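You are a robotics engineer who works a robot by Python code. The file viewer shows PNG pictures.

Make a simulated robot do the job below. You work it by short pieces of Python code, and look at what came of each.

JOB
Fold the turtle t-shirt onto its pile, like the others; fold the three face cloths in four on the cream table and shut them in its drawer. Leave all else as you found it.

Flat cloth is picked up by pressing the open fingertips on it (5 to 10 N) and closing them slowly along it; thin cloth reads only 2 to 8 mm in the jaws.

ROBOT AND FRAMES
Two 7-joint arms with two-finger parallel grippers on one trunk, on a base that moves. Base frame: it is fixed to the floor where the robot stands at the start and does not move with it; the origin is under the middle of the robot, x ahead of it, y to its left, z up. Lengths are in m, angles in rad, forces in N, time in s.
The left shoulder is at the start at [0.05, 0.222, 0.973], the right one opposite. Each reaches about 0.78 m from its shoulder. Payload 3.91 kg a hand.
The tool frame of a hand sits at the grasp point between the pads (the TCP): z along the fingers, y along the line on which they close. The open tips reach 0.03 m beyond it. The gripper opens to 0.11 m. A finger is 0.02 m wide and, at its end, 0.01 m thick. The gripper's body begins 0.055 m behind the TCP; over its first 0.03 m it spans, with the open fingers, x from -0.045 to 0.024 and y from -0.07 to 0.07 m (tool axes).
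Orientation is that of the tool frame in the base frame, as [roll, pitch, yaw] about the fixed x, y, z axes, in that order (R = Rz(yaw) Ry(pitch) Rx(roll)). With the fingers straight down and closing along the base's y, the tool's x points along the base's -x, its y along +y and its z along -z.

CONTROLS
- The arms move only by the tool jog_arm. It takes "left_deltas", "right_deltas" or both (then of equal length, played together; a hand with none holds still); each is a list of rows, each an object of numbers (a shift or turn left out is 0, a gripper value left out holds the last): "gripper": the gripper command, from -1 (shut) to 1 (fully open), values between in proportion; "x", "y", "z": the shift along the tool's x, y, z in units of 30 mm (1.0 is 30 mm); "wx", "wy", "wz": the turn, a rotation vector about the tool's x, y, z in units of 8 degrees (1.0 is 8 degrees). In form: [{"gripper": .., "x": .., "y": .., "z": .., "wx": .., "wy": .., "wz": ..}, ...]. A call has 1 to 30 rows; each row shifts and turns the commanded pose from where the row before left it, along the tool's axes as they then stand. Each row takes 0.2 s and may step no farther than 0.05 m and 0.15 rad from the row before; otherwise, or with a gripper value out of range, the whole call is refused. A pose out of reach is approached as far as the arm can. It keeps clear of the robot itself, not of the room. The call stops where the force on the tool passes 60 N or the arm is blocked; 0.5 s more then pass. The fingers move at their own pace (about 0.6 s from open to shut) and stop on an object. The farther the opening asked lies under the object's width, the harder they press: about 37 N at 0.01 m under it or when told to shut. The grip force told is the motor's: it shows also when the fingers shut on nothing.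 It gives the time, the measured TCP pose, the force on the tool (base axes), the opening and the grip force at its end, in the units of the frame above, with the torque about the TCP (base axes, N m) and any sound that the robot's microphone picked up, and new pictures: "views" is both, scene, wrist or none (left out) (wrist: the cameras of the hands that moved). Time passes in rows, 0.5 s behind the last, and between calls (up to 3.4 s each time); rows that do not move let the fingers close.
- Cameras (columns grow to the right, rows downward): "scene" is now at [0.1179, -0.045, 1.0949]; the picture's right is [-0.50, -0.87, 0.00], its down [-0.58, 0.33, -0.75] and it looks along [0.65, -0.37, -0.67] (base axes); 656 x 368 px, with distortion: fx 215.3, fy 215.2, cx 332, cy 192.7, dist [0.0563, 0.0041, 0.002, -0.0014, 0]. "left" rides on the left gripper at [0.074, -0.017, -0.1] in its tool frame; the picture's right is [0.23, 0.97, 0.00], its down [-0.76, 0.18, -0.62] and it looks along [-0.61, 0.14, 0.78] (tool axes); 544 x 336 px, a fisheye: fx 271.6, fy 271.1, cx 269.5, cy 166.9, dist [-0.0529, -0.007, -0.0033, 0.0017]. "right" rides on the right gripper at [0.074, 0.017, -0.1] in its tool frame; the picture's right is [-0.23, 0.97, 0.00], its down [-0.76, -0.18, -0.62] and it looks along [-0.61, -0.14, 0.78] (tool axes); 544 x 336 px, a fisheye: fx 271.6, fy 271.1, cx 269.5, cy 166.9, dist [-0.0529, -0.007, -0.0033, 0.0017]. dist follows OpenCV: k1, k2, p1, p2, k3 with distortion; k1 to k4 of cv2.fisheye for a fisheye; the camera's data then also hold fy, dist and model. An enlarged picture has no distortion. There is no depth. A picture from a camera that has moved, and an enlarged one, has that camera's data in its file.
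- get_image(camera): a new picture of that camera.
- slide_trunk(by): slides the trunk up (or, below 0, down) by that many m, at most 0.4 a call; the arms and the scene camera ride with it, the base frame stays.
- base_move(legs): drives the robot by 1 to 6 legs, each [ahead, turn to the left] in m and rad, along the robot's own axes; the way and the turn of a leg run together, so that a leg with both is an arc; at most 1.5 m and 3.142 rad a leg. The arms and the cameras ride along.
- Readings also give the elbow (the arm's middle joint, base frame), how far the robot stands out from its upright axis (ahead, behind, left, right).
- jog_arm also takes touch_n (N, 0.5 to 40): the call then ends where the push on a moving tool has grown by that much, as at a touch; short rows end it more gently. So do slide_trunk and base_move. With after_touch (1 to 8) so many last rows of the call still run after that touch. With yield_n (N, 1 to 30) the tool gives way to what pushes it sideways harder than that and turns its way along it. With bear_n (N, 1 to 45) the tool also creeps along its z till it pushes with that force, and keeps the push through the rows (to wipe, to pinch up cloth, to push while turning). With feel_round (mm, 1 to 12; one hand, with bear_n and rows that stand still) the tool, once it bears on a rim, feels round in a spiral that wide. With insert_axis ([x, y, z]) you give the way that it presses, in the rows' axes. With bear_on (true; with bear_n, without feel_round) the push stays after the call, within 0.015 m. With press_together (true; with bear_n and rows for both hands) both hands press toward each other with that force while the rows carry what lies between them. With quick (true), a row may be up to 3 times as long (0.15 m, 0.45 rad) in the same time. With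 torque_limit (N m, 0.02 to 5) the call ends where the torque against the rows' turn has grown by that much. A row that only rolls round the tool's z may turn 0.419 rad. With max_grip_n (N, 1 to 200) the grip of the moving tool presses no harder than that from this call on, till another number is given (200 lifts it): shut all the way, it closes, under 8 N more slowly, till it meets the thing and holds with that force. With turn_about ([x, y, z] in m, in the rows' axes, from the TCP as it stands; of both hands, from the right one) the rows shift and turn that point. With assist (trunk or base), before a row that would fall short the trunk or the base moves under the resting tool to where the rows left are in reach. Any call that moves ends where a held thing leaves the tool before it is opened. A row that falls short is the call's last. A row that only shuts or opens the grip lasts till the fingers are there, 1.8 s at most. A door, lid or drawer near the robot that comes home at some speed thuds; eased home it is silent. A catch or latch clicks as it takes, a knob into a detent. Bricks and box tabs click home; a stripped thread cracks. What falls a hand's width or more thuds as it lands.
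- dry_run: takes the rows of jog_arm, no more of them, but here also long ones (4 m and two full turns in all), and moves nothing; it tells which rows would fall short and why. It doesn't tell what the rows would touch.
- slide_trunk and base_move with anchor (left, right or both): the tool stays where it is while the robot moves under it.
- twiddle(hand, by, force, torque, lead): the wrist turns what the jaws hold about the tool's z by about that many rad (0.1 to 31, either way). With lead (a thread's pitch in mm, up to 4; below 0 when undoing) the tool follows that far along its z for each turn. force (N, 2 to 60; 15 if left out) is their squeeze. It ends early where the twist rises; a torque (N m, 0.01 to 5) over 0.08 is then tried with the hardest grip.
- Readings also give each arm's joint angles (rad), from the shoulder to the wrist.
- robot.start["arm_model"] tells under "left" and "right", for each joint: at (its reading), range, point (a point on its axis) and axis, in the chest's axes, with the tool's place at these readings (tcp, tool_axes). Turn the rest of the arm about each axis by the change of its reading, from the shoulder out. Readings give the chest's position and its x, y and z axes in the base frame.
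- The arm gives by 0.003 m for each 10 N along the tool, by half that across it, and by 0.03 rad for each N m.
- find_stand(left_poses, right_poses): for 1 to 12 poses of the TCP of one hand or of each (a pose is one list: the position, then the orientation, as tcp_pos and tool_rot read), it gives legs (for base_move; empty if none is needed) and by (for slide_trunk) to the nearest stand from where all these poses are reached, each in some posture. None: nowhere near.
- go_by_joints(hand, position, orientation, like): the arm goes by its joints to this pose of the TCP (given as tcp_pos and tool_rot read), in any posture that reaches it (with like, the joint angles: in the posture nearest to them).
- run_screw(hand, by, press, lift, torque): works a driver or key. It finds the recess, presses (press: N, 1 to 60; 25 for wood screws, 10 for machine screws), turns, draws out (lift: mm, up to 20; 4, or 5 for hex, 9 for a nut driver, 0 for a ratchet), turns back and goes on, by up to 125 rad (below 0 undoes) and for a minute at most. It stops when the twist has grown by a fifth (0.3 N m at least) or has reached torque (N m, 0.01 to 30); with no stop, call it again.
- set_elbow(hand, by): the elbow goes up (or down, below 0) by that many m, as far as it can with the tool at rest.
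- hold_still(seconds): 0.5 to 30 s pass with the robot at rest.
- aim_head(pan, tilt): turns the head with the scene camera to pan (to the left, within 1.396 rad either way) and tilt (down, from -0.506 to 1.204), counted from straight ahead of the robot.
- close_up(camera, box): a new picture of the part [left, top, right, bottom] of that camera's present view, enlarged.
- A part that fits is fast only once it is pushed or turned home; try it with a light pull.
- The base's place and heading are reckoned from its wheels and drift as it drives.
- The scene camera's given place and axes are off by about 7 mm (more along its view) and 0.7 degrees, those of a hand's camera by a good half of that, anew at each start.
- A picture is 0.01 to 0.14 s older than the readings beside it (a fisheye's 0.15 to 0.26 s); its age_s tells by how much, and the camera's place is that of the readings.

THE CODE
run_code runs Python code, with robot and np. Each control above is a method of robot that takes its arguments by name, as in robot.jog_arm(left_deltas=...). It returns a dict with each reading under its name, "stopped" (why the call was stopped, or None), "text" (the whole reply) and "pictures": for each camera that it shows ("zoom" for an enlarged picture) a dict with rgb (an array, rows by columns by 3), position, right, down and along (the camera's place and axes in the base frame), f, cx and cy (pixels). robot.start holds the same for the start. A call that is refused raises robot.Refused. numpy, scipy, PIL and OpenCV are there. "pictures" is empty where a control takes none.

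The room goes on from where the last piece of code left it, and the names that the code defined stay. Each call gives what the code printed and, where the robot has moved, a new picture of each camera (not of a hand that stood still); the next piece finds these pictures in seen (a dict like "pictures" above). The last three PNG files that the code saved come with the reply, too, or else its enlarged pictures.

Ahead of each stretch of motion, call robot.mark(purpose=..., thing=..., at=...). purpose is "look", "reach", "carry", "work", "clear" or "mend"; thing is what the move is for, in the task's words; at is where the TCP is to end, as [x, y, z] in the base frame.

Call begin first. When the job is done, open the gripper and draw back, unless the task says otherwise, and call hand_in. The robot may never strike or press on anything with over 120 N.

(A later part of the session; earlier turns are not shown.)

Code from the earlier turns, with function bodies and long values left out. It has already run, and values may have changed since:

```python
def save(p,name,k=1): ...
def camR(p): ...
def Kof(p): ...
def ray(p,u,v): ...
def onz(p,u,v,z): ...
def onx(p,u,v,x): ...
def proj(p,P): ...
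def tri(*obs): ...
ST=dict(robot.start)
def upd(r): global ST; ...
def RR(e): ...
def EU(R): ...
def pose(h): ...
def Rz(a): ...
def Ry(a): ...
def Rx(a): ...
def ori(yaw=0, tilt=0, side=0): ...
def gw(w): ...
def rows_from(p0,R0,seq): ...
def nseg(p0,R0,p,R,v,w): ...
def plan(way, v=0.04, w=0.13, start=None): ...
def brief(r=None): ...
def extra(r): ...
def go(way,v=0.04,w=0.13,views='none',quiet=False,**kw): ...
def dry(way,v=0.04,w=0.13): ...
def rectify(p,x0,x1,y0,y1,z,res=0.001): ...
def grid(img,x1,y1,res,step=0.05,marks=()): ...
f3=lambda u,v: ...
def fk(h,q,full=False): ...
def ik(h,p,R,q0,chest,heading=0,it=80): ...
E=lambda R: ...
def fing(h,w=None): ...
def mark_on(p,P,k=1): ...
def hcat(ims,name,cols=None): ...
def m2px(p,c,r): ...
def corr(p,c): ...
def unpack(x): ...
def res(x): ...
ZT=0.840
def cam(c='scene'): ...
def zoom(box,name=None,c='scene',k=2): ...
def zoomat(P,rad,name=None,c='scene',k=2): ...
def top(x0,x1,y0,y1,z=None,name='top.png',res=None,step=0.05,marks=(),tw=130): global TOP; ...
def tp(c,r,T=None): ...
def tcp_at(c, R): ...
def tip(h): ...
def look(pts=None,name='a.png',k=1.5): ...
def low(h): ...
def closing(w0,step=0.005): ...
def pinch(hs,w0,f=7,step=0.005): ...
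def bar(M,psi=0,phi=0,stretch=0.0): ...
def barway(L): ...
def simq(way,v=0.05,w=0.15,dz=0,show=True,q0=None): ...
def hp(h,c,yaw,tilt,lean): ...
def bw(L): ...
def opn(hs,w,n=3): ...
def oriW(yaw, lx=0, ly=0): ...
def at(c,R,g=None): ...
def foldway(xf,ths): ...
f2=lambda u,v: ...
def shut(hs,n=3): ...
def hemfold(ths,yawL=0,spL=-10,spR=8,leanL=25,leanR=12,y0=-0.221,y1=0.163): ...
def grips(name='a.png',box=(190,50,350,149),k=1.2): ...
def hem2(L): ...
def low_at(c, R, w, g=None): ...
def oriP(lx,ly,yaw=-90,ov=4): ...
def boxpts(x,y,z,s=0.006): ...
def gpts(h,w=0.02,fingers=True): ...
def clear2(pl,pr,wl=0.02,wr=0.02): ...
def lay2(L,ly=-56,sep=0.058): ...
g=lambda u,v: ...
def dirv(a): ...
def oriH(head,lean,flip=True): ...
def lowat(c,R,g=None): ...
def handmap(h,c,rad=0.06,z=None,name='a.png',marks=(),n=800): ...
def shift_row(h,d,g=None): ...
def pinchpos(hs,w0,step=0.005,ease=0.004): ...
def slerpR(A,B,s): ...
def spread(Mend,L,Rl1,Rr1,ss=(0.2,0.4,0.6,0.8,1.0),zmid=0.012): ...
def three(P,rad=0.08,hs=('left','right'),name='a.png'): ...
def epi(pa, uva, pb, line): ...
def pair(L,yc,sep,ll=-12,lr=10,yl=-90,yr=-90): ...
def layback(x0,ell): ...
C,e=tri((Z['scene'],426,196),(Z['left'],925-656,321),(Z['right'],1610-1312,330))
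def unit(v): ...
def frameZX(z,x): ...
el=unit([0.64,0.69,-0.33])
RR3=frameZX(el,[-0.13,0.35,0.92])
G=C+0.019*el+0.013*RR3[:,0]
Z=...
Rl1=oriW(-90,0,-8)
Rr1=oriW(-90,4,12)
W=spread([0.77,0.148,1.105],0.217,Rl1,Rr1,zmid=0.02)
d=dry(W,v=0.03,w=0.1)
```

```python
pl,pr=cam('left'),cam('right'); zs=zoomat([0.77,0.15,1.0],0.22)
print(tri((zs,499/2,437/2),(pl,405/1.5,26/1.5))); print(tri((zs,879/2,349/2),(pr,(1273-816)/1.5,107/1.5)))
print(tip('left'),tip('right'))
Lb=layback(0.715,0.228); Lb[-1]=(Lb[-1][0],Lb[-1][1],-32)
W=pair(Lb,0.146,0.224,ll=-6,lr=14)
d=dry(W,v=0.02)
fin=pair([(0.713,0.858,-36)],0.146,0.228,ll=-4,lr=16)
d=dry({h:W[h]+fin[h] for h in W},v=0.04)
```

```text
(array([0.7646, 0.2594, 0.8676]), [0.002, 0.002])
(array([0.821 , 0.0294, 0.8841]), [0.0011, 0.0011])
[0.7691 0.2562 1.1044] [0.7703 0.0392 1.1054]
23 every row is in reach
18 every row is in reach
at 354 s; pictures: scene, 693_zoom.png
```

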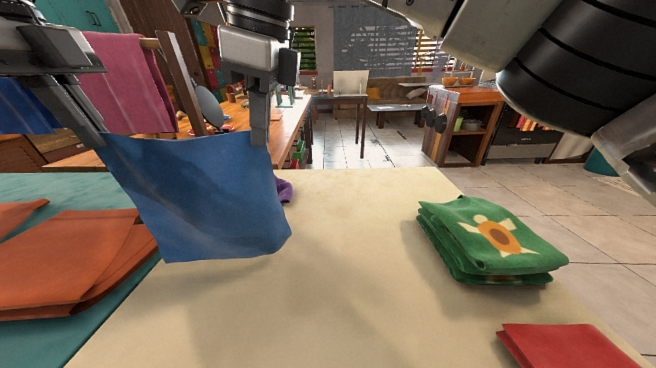

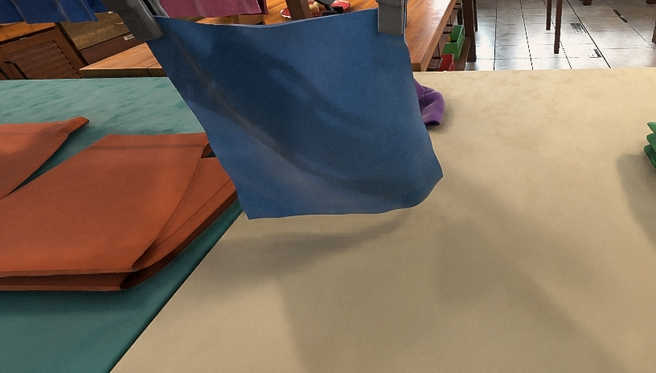

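```python
Lb=layback(0.715,0.232); Lb[-1]=(Lb[-1][0],Lb[-1][1],-32)
W=pair(Lb,0.146,0.224,ll=-6,lr=14)
robot.mark(purpose='work',thing='fold the blue face cloth in half',at=[float(t) for t in W['right'][-1][0]])
go(W,v=0.02)
top(0.55,0.85,-0.03,0.33,step=0.02); look(name='b.png')
```

```text
> left joints allow a turn about the tool's z of: [1.92, -4.189]
  > right joints allow a turn about the tool's z of: [4.014, -2.618]
  > stops so far: 1
t=359.1 stop=None base=[0.3168, -0.0736, -0.01] trunk=[0.3161, -0.0725, 1.0735]
 left p=[0.6951, 0.2606, 0.9054] rot=[-2.585, 0.106, 1.565] F=[-0.4, 0.3, -0.6] w=0.0027 gf=37.0 elbow=[0.539, 0.385, 1.142]
 right p=[0.6954, 0.0275, 0.9045] rot=[-2.588, -0.244, 1.571] F=[-1.7, 2.2, -1.8] w=0.0027 gf=37.0 elbow=[0.66, -0.266, 1.056]
top: x=0.8500-row*0.000300, y=0.3300-col*0.000300
at 359 s; pictures: scene, right, left, top.png, b.png
```

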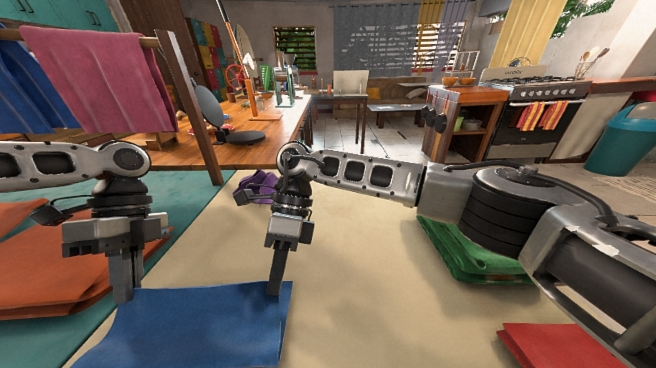

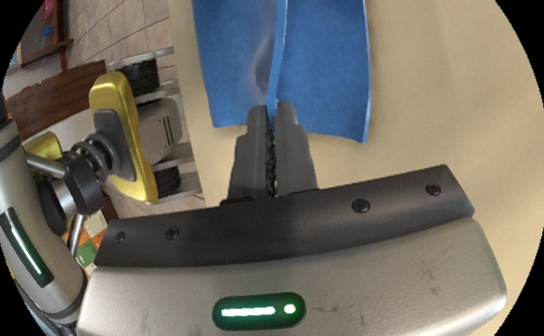

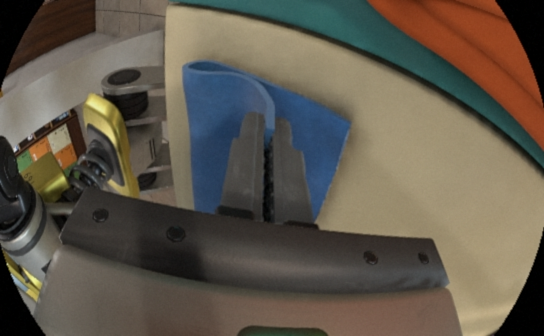

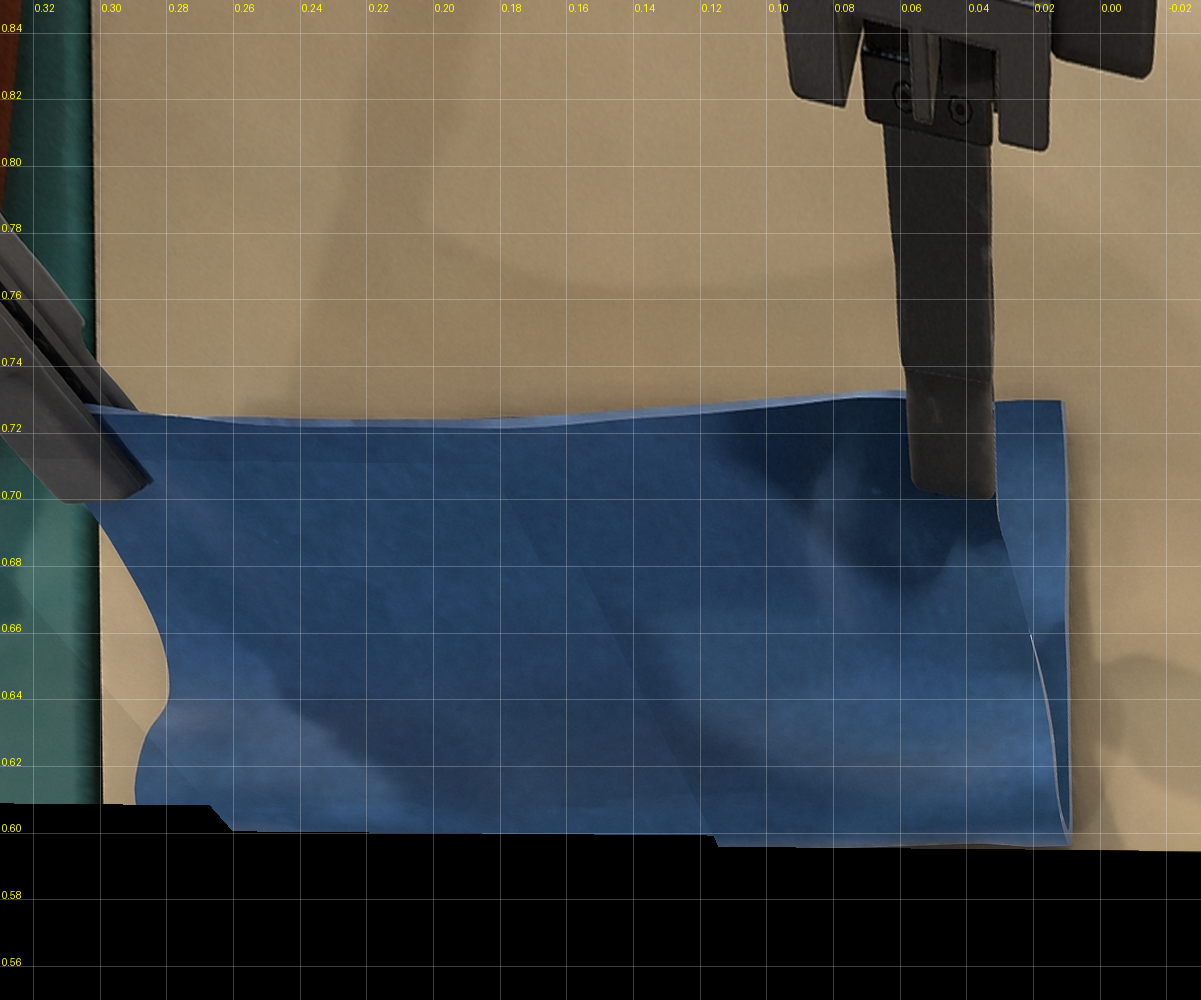

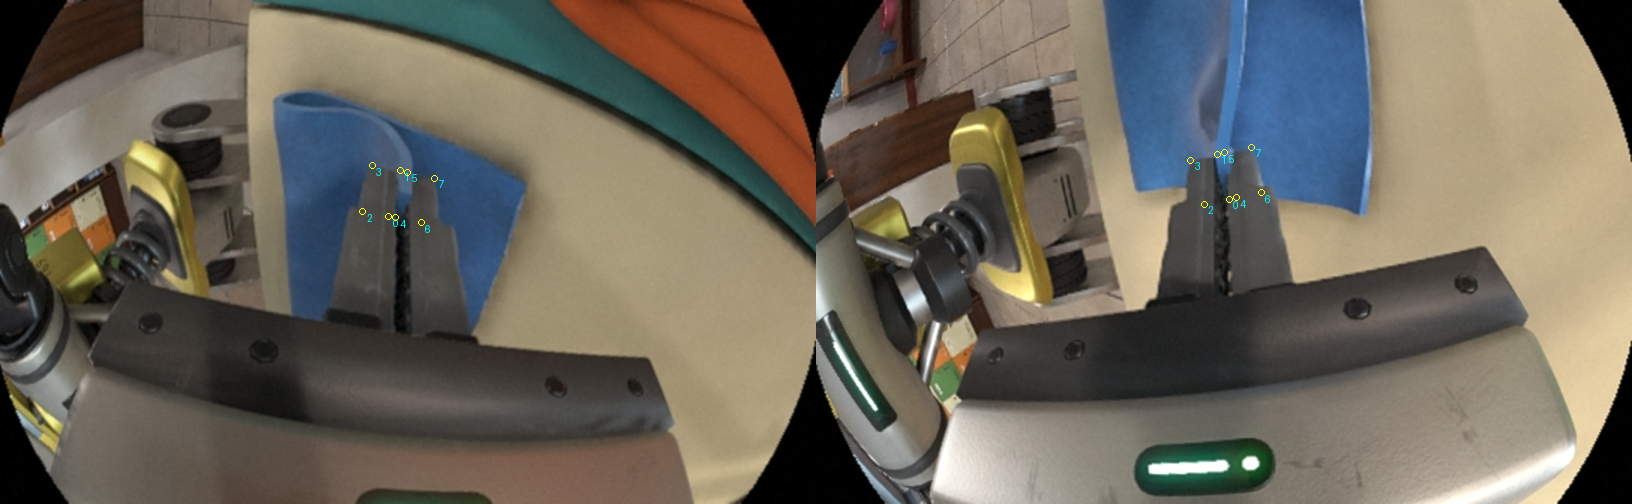

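```python
pl,pr=cam('left'),cam('right')
print(onz(pl,526/1.5,183/1.5,ZT+0.003), onz(pr,(1366-816)/1.5,214/1.5,ZT+0.003))
print('folds',onz(pl,277/1.5,100/1.5,ZT+0.008), onz(pr,(1137-816)/1.5,190/1.5,ZT+0.008))
print(tip('left'),tip('right'))
a=handmap('left',[0.71,0.25],0.05,name=None,n=600); b=handmap('right',[0.71,0.03],0.05,name=None,n=600); hcat([a,b],'a.png'); grips('b.png')
```

```text
[0.7163 0.2651 0.843 ] [0.7246 0.0105 0.843 ]
folds [0.5795 0.2545 0.848 ] [0.5961 0.0092 0.848 ]
[0.6792 0.258  0.8801] [0.6796 0.0337 0.8797]
at 359 s; pictures: a.png, b.png
```

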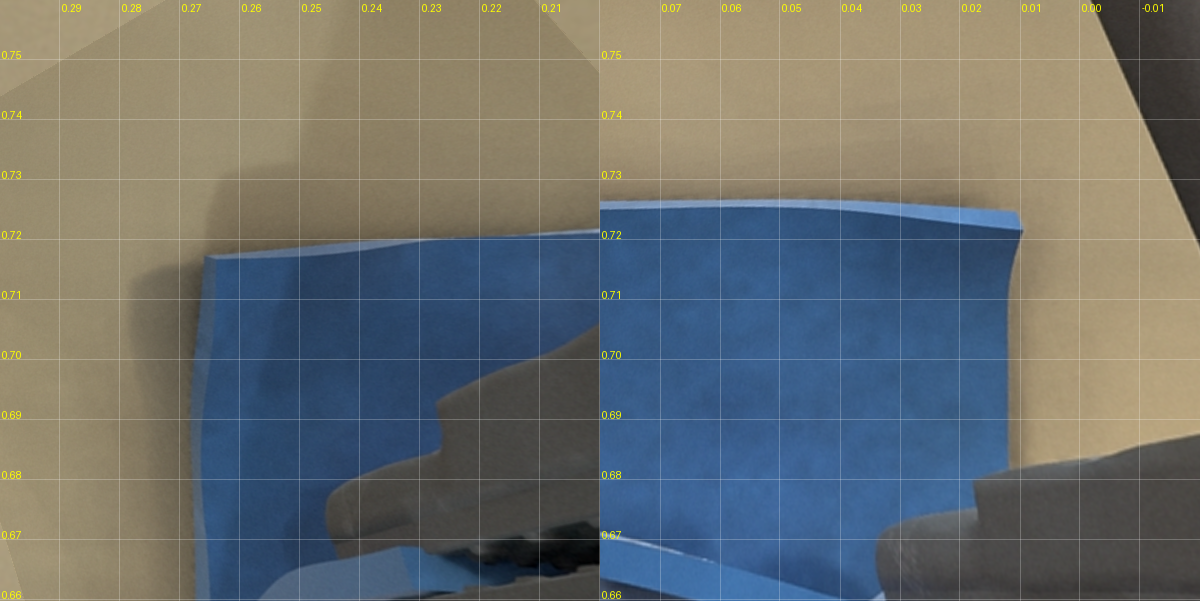

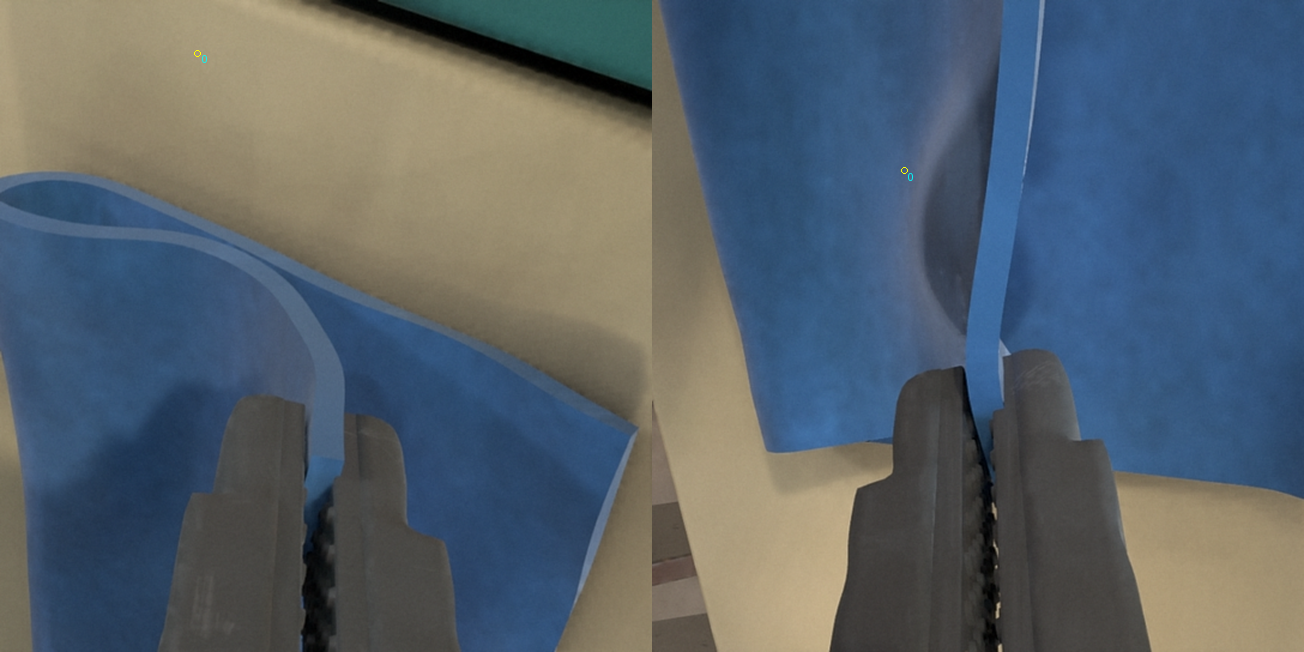

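```python
Rl=oriW(-90,-41,-4); Rr=oriW(-90,-38,12)
tl=np.array([0.704,0.253,0.858]); tr=np.array([0.707,0.023,0.859])
W={'left':[at(tl,Rl)],'right':[at(tr,Rr)]}
W2={'left':[at(tl+[0.028,0,0.011],Rl),at(tl+[0.04,0,0.06],oriW(-90,-25,-2))],'right':[at(tr+[0.028,0,0.012],oriW(-90,-32,12)),at(tr+[0.04,-0.01,0.06],oriW(-90,-20,10))]}
d=dry({h:W[h]+W2[h] for h in W},v=0.015)
if 'every row' in d['text']:
    go(W,v=0.012)
    robot.mark(purpose='clear',thing='blue face cloth',at=[float(t) for t in W2['right'][-1][0]])
    opn(['left','right'],0.015,3); go(W2,v=[0.012,0.025])
    look(name='b.png'); top(0.95,1.28,0.0,0.33,step=0.02)
```

```text
10 every row is in reach
  > left joints allow a turn about the tool's z of: [1.745, -4.363]
  > right joints allow a turn about the tool's z of: [3.84, -2.269]
  > stops so far: 1
t=360.4 stop=None base=[0.3168, -0.0735, -0.01] trunk=[0.3162, -0.0724, 1.0735]
 left p=[0.7236, 0.2549, 0.8803] rot=[-2.424, 0.068, 1.573] F=[-0.1, 0.9, 0.3] w=0.0027 gf=37.0 elbow=[0.59, 0.344, 1.124]
 right p=[0.7256, 0.018, 0.8823] rot=[-2.48, -0.206, 1.564] F=[-2.5, 1.1, -2.1] w=0.0027 gf=37.5 elbow=[0.653, -0.231, 1.044]
  > left joints allow a turn about the tool's z of: [1.92, -4.189]
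  > right joints allow a turn about the tool's z of: [4.014, -2.443]
  > stops so far: 1
t=363.1 stop=None base=[0.3168, -0.0736, -0.01] trunk=[0.3166, -0.0725, 1.074]
 left p=[0.7564, 0.2538, 0.945] rot=[-2.703, 0.038, 1.567] F=[0.0, 1.0, 0.1] w=0.0146 gf=0.1 elbow=[0.568, 0.353, 1.164]
 right p=[0.7571, 0.0081, 0.9468] rot=[-2.8, -0.173, 1.573] F=[-1.7, 1.9, -0.9] w=0.0146 gf=0.2 elbow=[0.658, -0.26, 1.101]
top: x=1.2800-row*0.000330, y=0.3300-col*0.000330
at 363 s; pictures: scene, right, left, b.png, top.png
```

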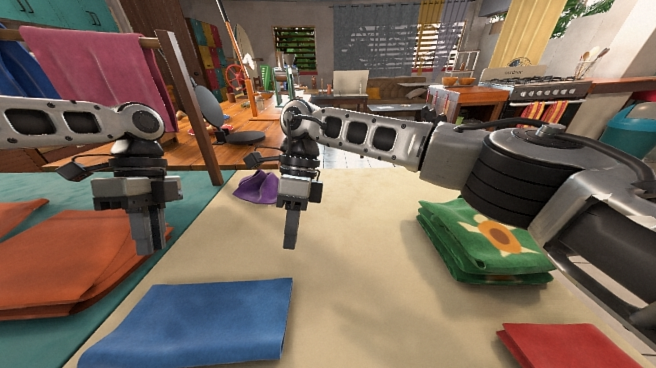

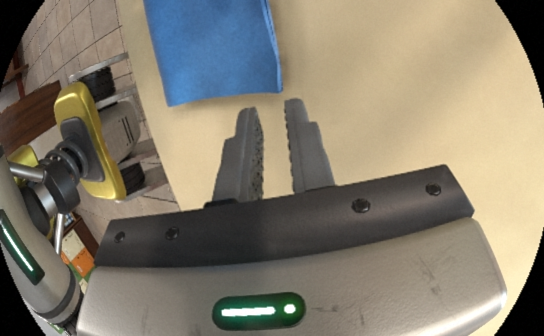

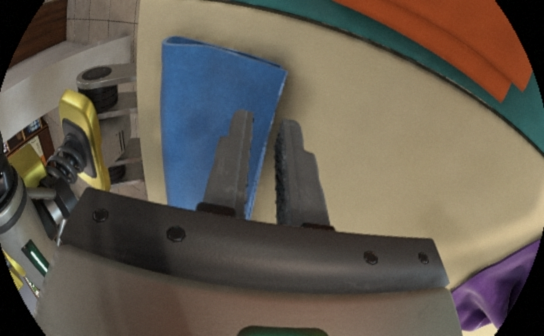

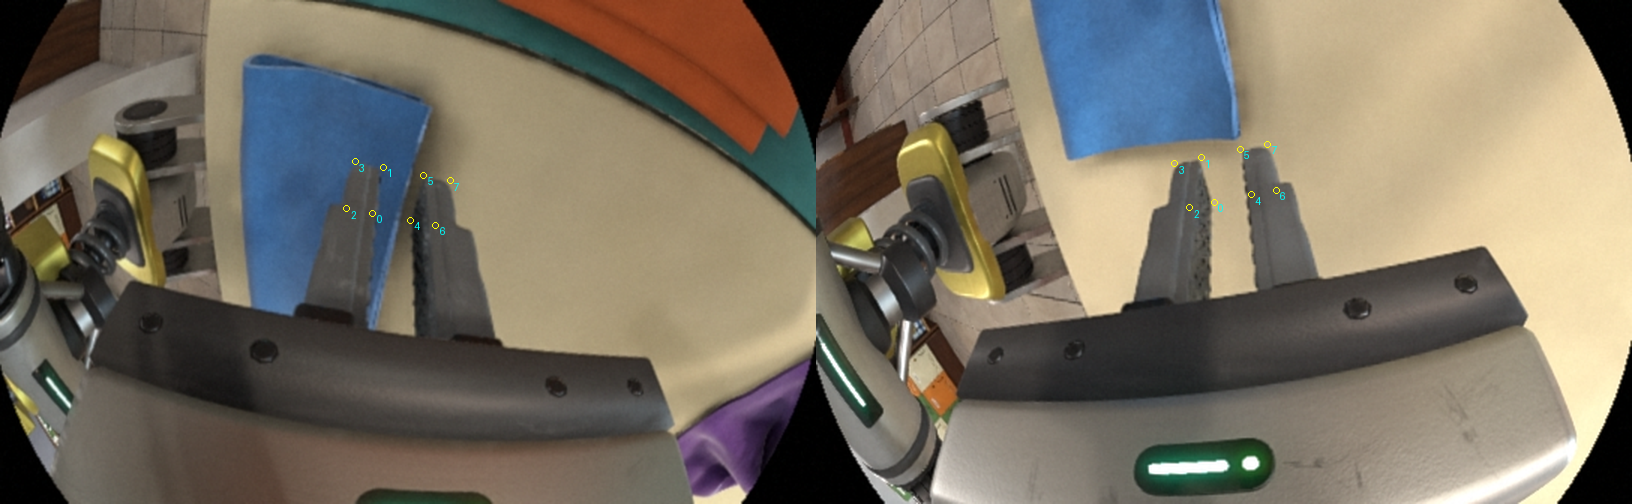

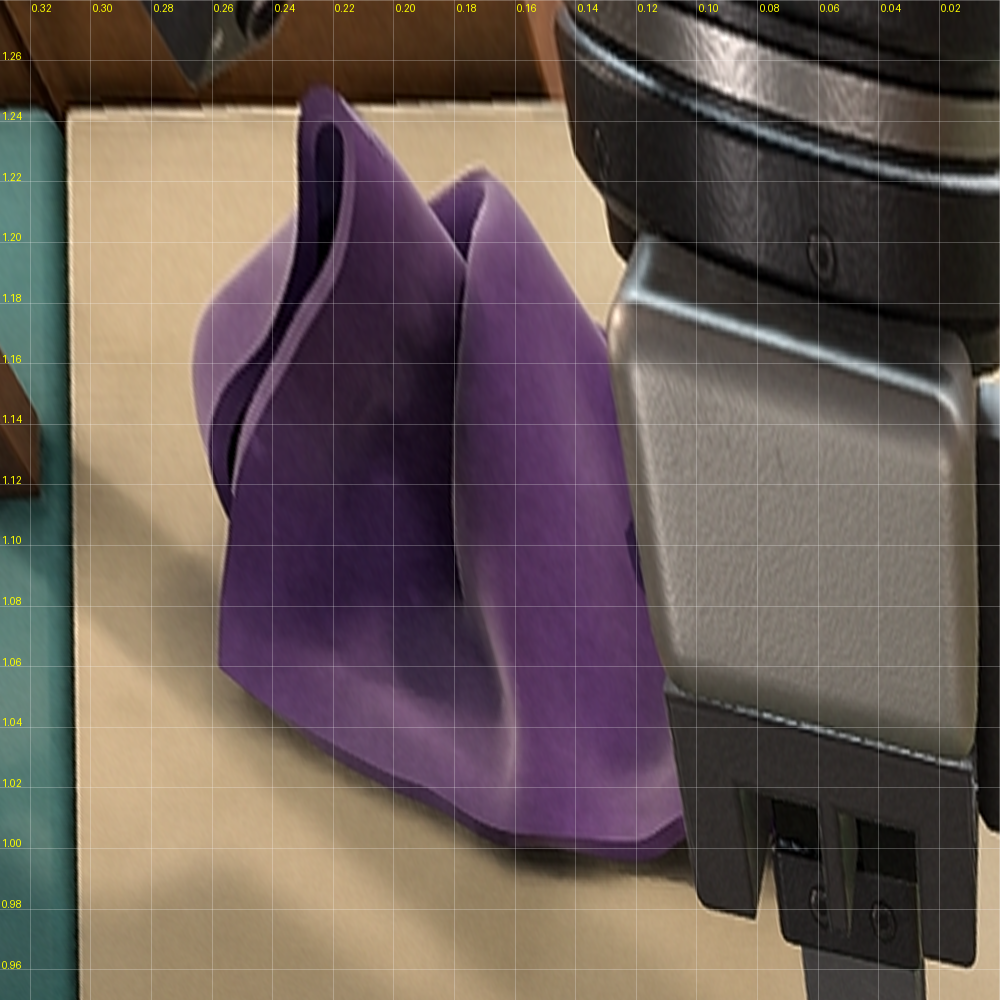

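```python
Rl=oriW(-90,42,0); RRp=oriH(66,76,True)
W={'left':[at([0.87,0.25,0.94],oriW(-90,10,0),gw(0.034)),at([1.01,0.245,0.905],Rl)],
   'right':[at([0.75,-0.06,0.98],slerpR(pose('right')[1],RRp,.5),gw(0.03)),at([0.755,-0.105,1.012],RRp)]}
d=dry(W,v=0.035,w=0.11); simq(W)
if 'every row' in d['text']:
    robot.mark(purpose='reach',thing='purple face cloth',at=[float(t) for t in W['left'][-1][0]])
    go(W,v=0.035,w=0.11)
    zl=zoomat([1.08,0.22,0.86],0.075,'a.png',c='left'); zs=zoomat([1.08,0.19,0.86],0.1,'b.png'); zr=zoomat([1.08,0.19,0.86],0.1,'c.png',c='right')
```

```text
14 every row is in reach
left 0 [ 2.08  0.81 -2.21  1.34  2.11 -1.69 -1.19] 0.0
left 3 [ 2.11  0.81 -2.18  1.35  1.95 -1.42 -1.16] 0.0
left 6 [ 2.04  0.79 -2.17  1.33  1.77 -1.06 -1.09] 0.0
left 9 [ 1.9   0.72 -2.19  1.22  1.53 -0.64 -0.94] 0.0
right 0 [ 1.66  0.11 -1.5   1.21 -1.14  1.54 -0.45] 0.0001
right 3 [ 1.6   0.51 -1.39  1.68 -1.2   1.21 -0.31] 0.0
right 6 [ 1.47  0.82 -1.3   1.98 -1.31  0.83 -0.24] 0.0
right 9 [ 1.28  1.05 -1.27  2.19 -1.52  0.37 -0.15] 0.0001
  > left joints allow a turn about the tool's z of: [1.92, -4.014]
  > right joints allow a turn about the tool's z of: [5.76, -2.793]
  > stops so far: 1
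t=366.6 stop=None base=[0.3168, -0.0736, -0.01] trunk=[0.3164, -0.0724, 1.0746]
 left p=[0.9902, 0.2457, 0.9274] rot=[2.409, 0.005, 1.574] F=[-2.3, 3.8, 1.3] w=0.0335 gf=0.0 elbow=[0.596, 0.335, 1.131]
 right p=[0.7437, -0.132, 1.0194] rot=[-3.124, -1.325, 1.14] F=[-1.6, 1.1, 3.1] w=0.0297 gf=0.1 elbow=[0.52, -0.546, 1.033]
at 367 s; pictures: scene, right, left, a.png, b.png, c.png
```

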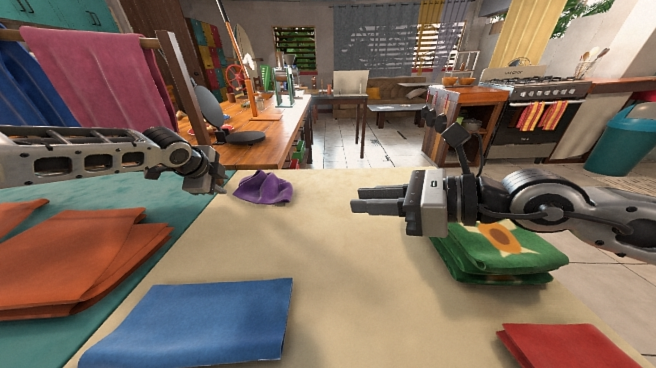

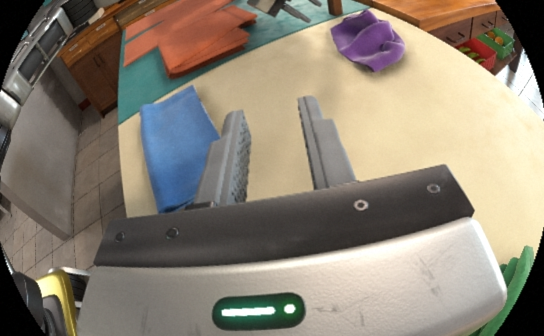

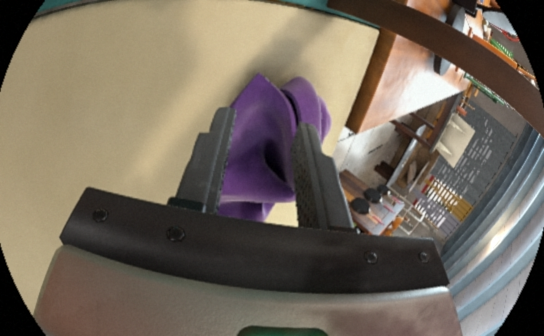

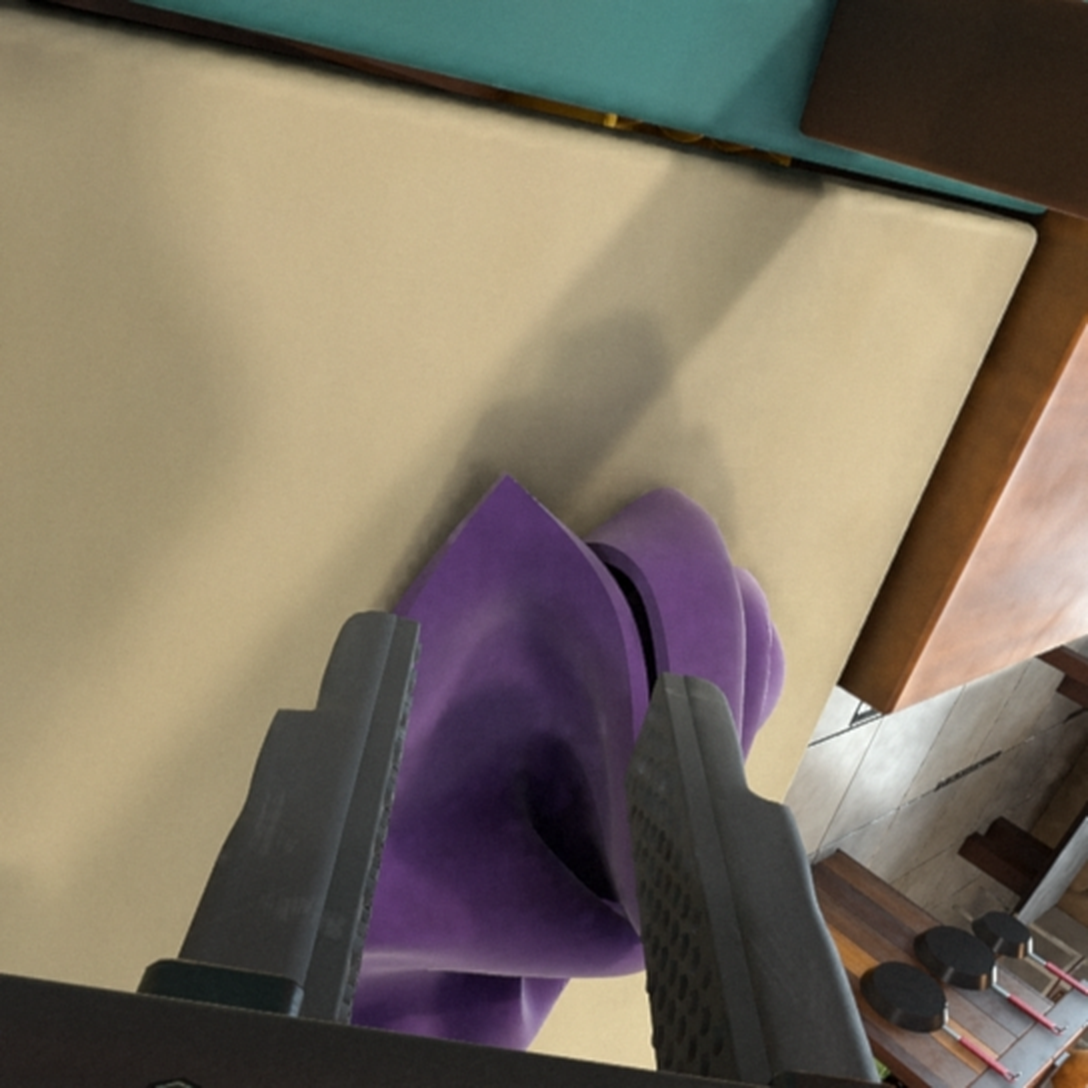

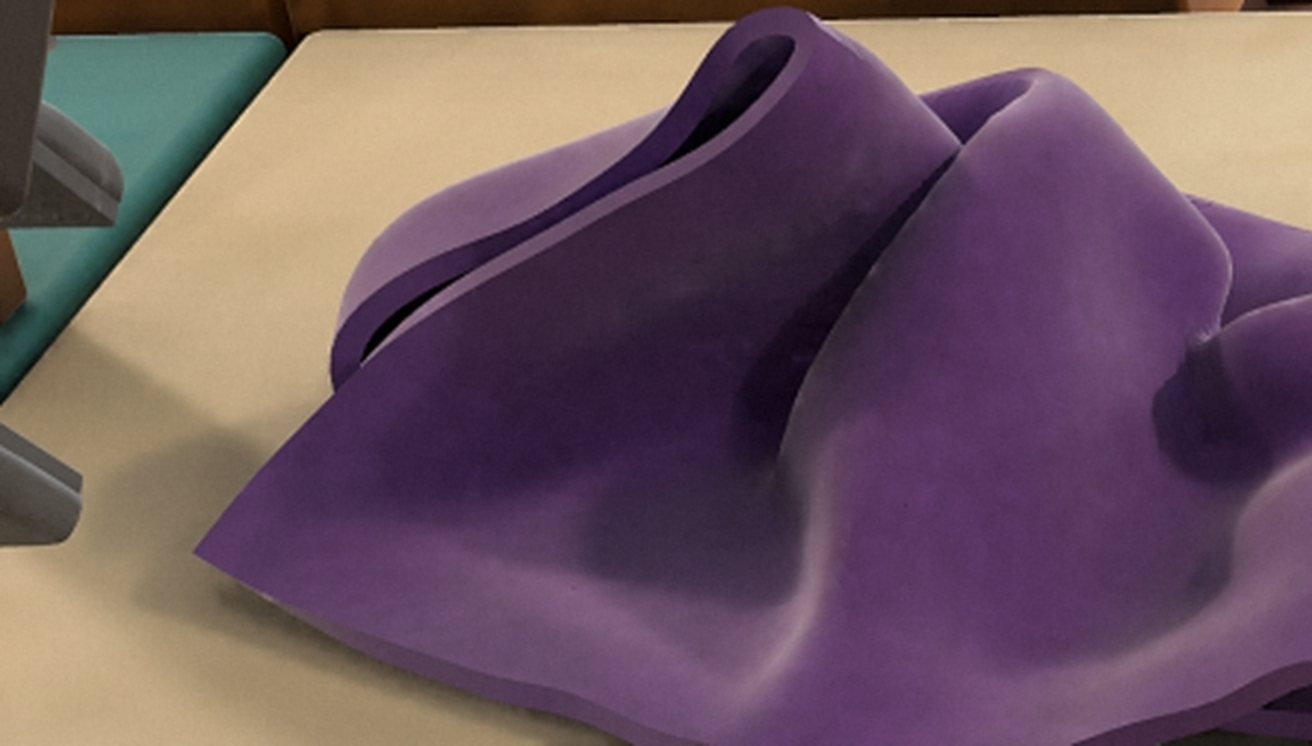

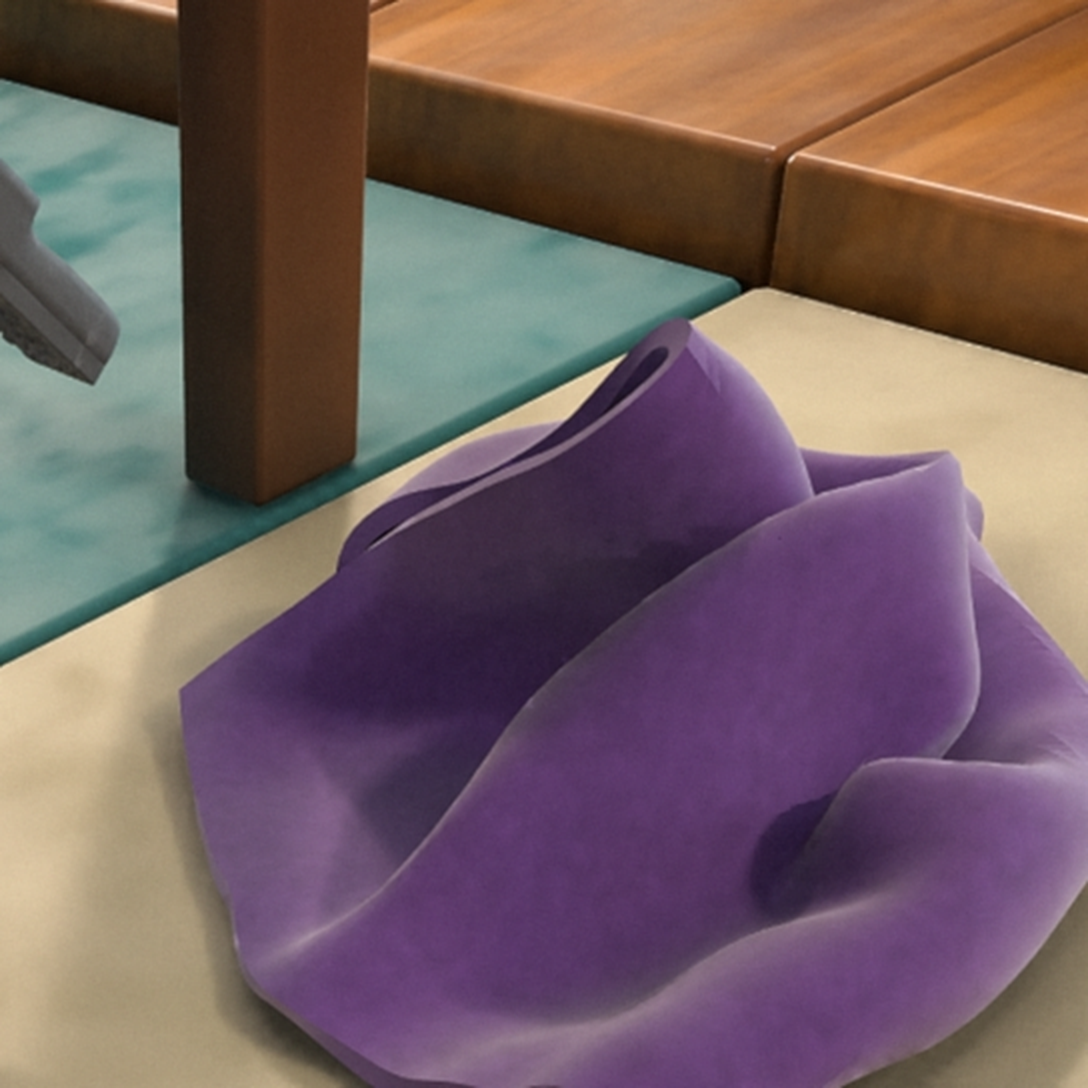

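```python
h=lambda *a:[t/2 for t in a]
C,e=tri((zl,*h(506,474)),(zs,*h(194,552)),(zr,*h(180,691))); print(C,e)
print(tri((zl,*h(506,474)),(zr,*h(180,691))),tri((zl,*h(506,474)),(zs,*h(194,552))))
E1=[h(194,552),h(250,480),h(330,400),h(400,340),h(480,280),h(600,210),h(700,160),h(780,100),h(810,40)]
for uv in[(540,508),(575,545),(605,590),(625,640),(632,700)]: print('e1',epi(zl,h(*uv),zs,E1))
E2=[h(194,552),h(270,597),h(350,630),h(450,668),h(560,695),h(660,740)]
for uv in[(480,505),(450,542),(420,580),(400,608)]: print('e2',epi(zl,h(*uv),zs,E2))
```

```text
[1.0549 0.2529 0.8444] [0.0018, 0.0026, 0.0034]
(array([1.0555, 0.2516, 0.8429]), [0.0022, 0.0022]) (array([1.0529, 0.2535, 0.8479]), [0.0005, 0.0005])
e1 (array([1.0596, 0.2481, 0.8533]), np.float64(0.4))
e1 (array([1.0668, 0.2418, 0.8585]), np.float64(0.2))
e1 (array([1.073 , 0.2338, 0.8644]), np.float64(0.4))
e1 (array([1.0763, 0.2248, 0.8709]), np.float64(0.2))
e1 (array([1.0751, 0.2144, 0.8785]), np.float64(0.2))
e2 (array([1.0456, 0.2488, 0.8509]), np.float64(0.3))
e2 (array([1.0404, 0.2414, 0.8501]), np.float64(0.1))
e2 (array([1.0361, 0.2331, 0.8483]), np.float64(0.1))
e2 (array([1.06  , 0.2058, 0.8152]), np.float64(0.1))
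at 367 s; pictures: none, as the robot has not moved
```

```python
Rp=oriH(-24,40,False); c=np.array([1.049,0.230,ZT+0.001])
W={'left':[lowat(c+[-0.008,0.004,0.028],Rp,gw(0.032)),lowat(c,Rp)]}
d=dry(W,v=[0.025,0.008],w=0.12); print(clear2(W['left'][-1],pose('right')))
if 'every row' in d['text']:
    robot.mark(purpose='reach',thing='corner of the purple face cloth',at=[float(t) for t in W['left'][-1][0]])
    go(W,v=[0.025,0.008],w=0.12); print(low('left'))
    Z=three(c+[0.005,0,0.01],0.045)
```

```text
15 every row is in reach
(0.362, 0.872, 0.989)
  > left joints allow a turn about the tool's z of: [2.443, -3.665]
  > stops so far: 1
t=370.2 stop=None base=[0.3168, -0.0736, -0.01] trunk=[0.3157, -0.0727, 1.0744]
 left p=[1.0364, 0.2354, 0.8724] rot=[3.14, 0.698, 2.723] F=[-2.7, 2.6, 8.8] w=0.0297 gf=0.1 elbow=[0.64, 0.275, 1.057]
 right p=[0.7431, -0.1323, 1.0195] rot=[-3.126, -1.325, 1.142] F=[-2.7, 1.5, 1.7] w=0.0297 gf=0.0 elbow=[0.52, -0.546, 1.033]
[1.0484 0.2301 0.8443]
at 370 s; pictures: scene, left, a.png
```

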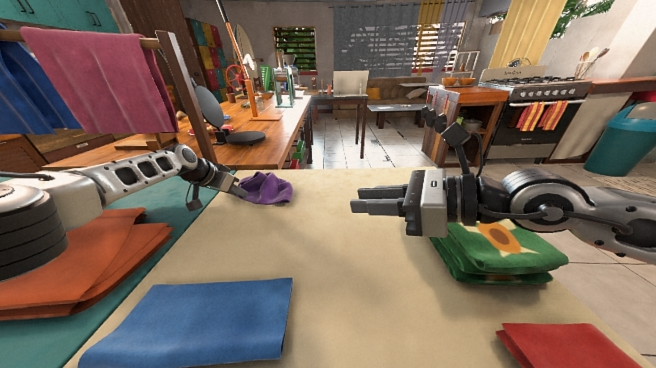

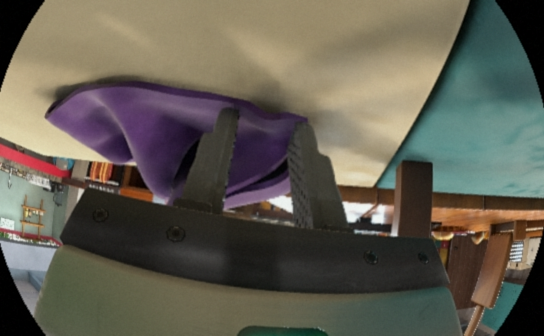

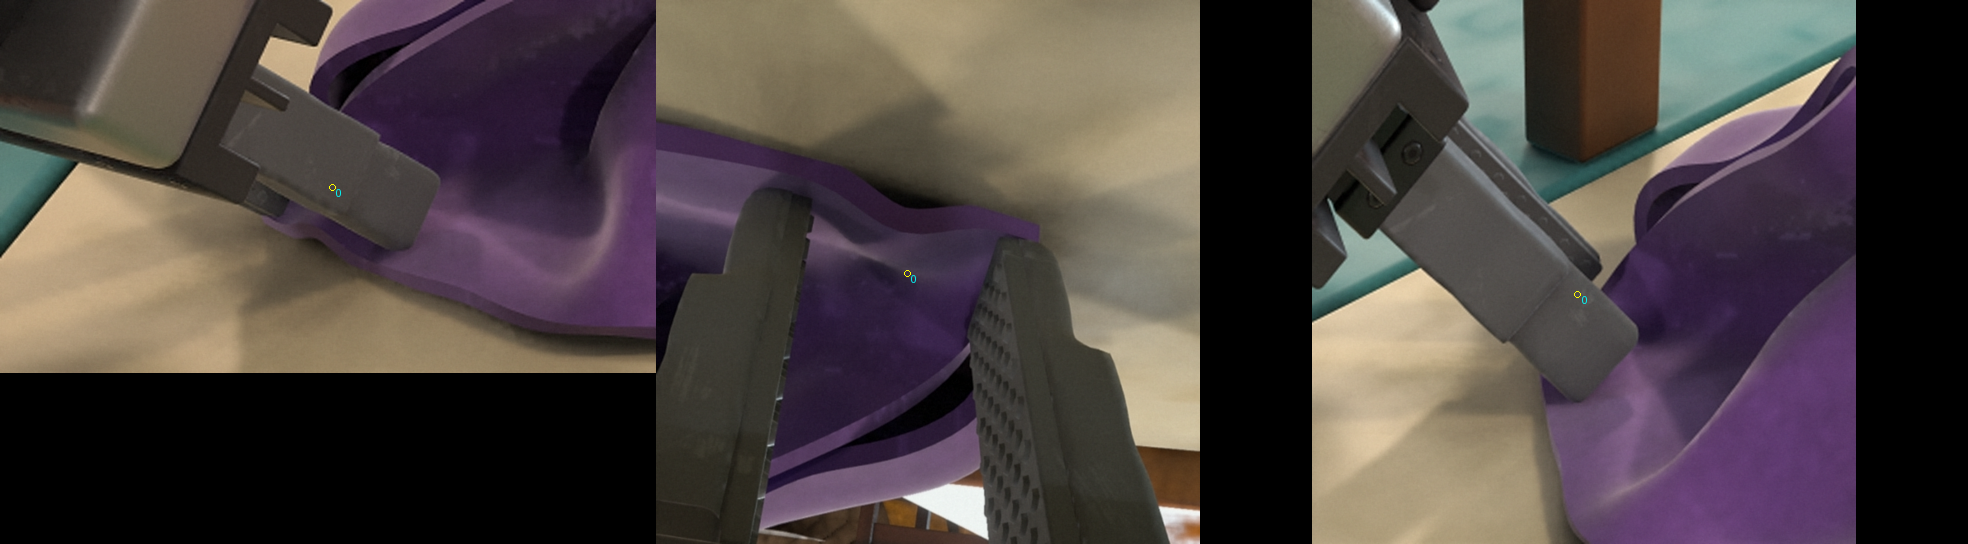

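```python
robot.mark(purpose='work',thing='pinch the purple face cloth',at=[float(t) for t in pose('left')[0]])
pinchpos(['left'],0.030); Z=three(c+[0.005,0,0.01],0.045)
```

```text
> left joints allow a turn about the tool's z of: [2.443, -3.665]
  > stops so far: 1
t=377.8 stop=None base=[0.3168, -0.0735, -0.01] trunk=[0.3163, -0.0725, 1.0743]
 left p=[1.0373, 0.2356, 0.8735] rot=[3.136, 0.696, 2.721] F=[-0.7, 1.8, 4.2] w=0.0054 gf=4.4 elbow=[0.64, 0.274, 1.058]
 right p=[0.7436, -0.1321, 1.0194] rot=[-3.122, -1.323, 1.138] F=[-3.2, 1.8, 1.9] w=0.0297 gf=0.0 elbow=[0.52, -0.546, 1.033]
at 378 s; pictures: scene, left, a.png
```

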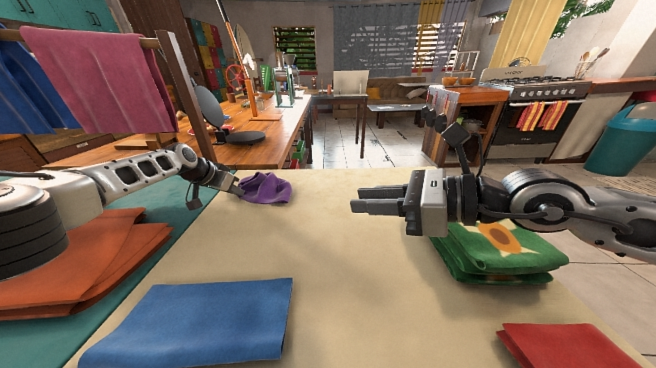

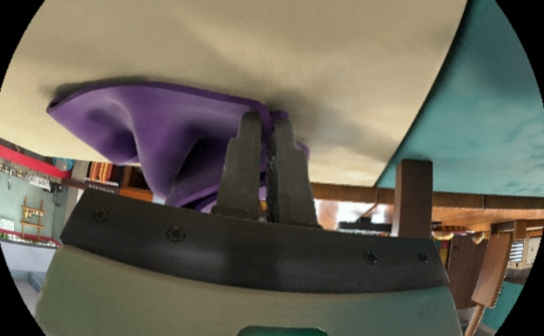

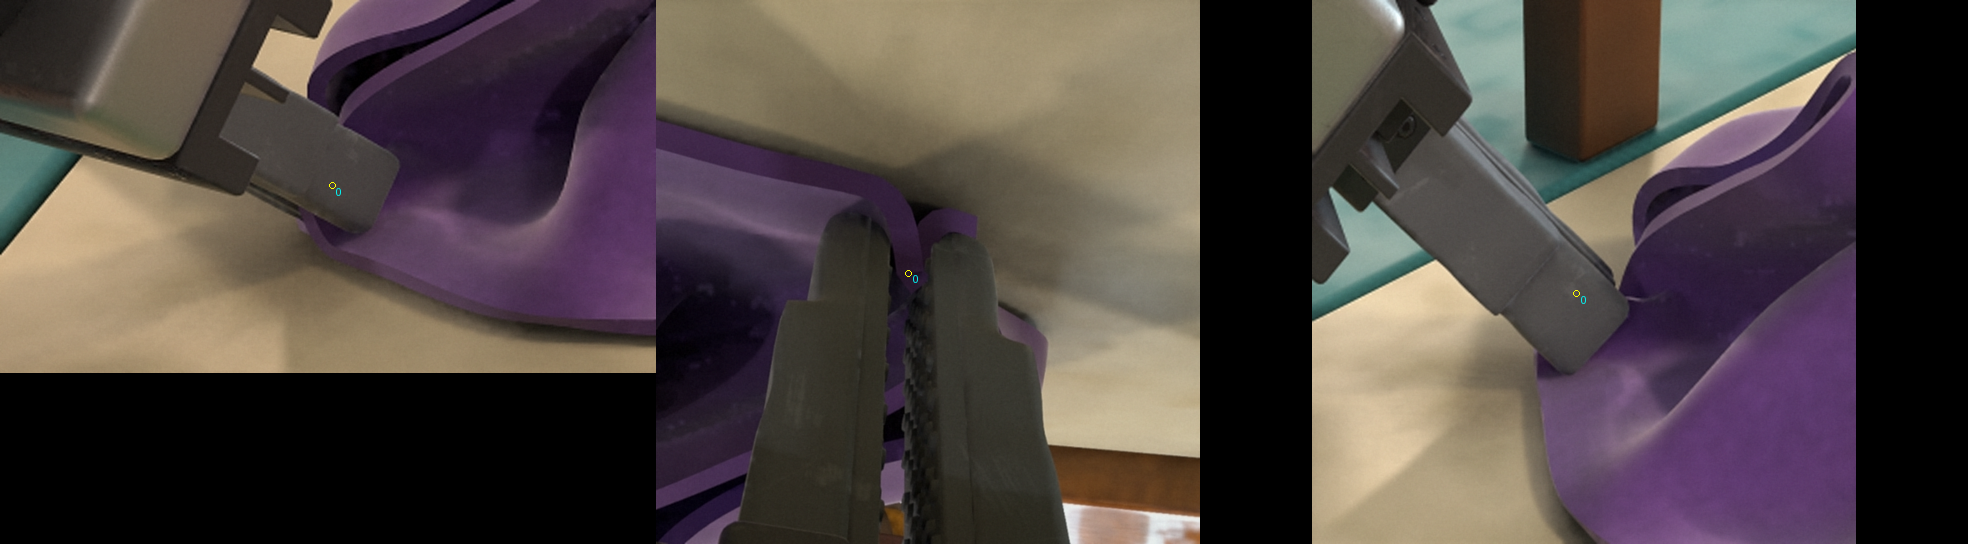

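```python
R0=pose('left')[1]; RH=oriH(-30,32,False)
W={'left':[at(tip('left')+[0,0,0.008],R0,-1.0),at([1.04,0.21,0.95],R0),at([0.98,0.14,1.10],slerpR(R0,RH,.4)),at([0.90,0.08,1.185],slerpR(R0,RH,.8)),at([0.82,0.05,1.195],RH)]}
d=dry(W,v=[0.003,0.03,0.03,0.03,0.02])
if 'every row' in d['text']:
    robot.mark(purpose='carry',thing='purple face cloth',at=[float(t) for t in W['left'][-1][0]])
    go(W,v=[0.003,0.03,0.03,0.03,0.02]); upd(robot.hold_still(seconds=2.5)); brief()
    zs=zoomat([0.82,0.04,1.04],0.26,'a.png'); look(name='b.png')
```

```text
23 every row is in reach
  > left joints allow a turn about the tool's z of: [3.316, -2.967]
  > stops so far: 1
t=382.8 stop=None base=[0.3168, -0.0736, -0.01] trunk=[0.3166, -0.0724, 1.0741]
 left p=[0.8058, 0.0587, 1.2193] rot=[-3.14, 0.559, 2.616] F=[0.0, 1.8, 1.9] w=0.0051 gf=3.3 elbow=[0.534, 0.302, 1.27]
 right p=[0.7438, -0.1318, 1.0192] rot=[-3.122, -1.323, 1.138] F=[-2.1, 1.4, 2.4] w=0.0297 gf=0.0 elbow=[0.52, -0.546, 1.033]
t=385.4 stop=None base=[0.3168, -0.0736, -0.01] trunk=[0.3164, -0.0724, 1.0741]
 left p=[0.8054, 0.0586, 1.2197] rot=[-3.14, 0.559, 2.615] F=[-0.1, 2.6, 1.6] w=0.0051 gf=4.3 elbow=[0.534, 0.302, 1.27]
 right p=[0.7437, -0.1319, 1.0193] rot=[-3.122, -1.323, 1.138] F=[-2.2, 1.3, 2.4] w=0.0297 gf=0.0 elbow=[0.52, -0.546, 1.033]
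at 387 s; pictures: scene, left, a.png, b.png
```

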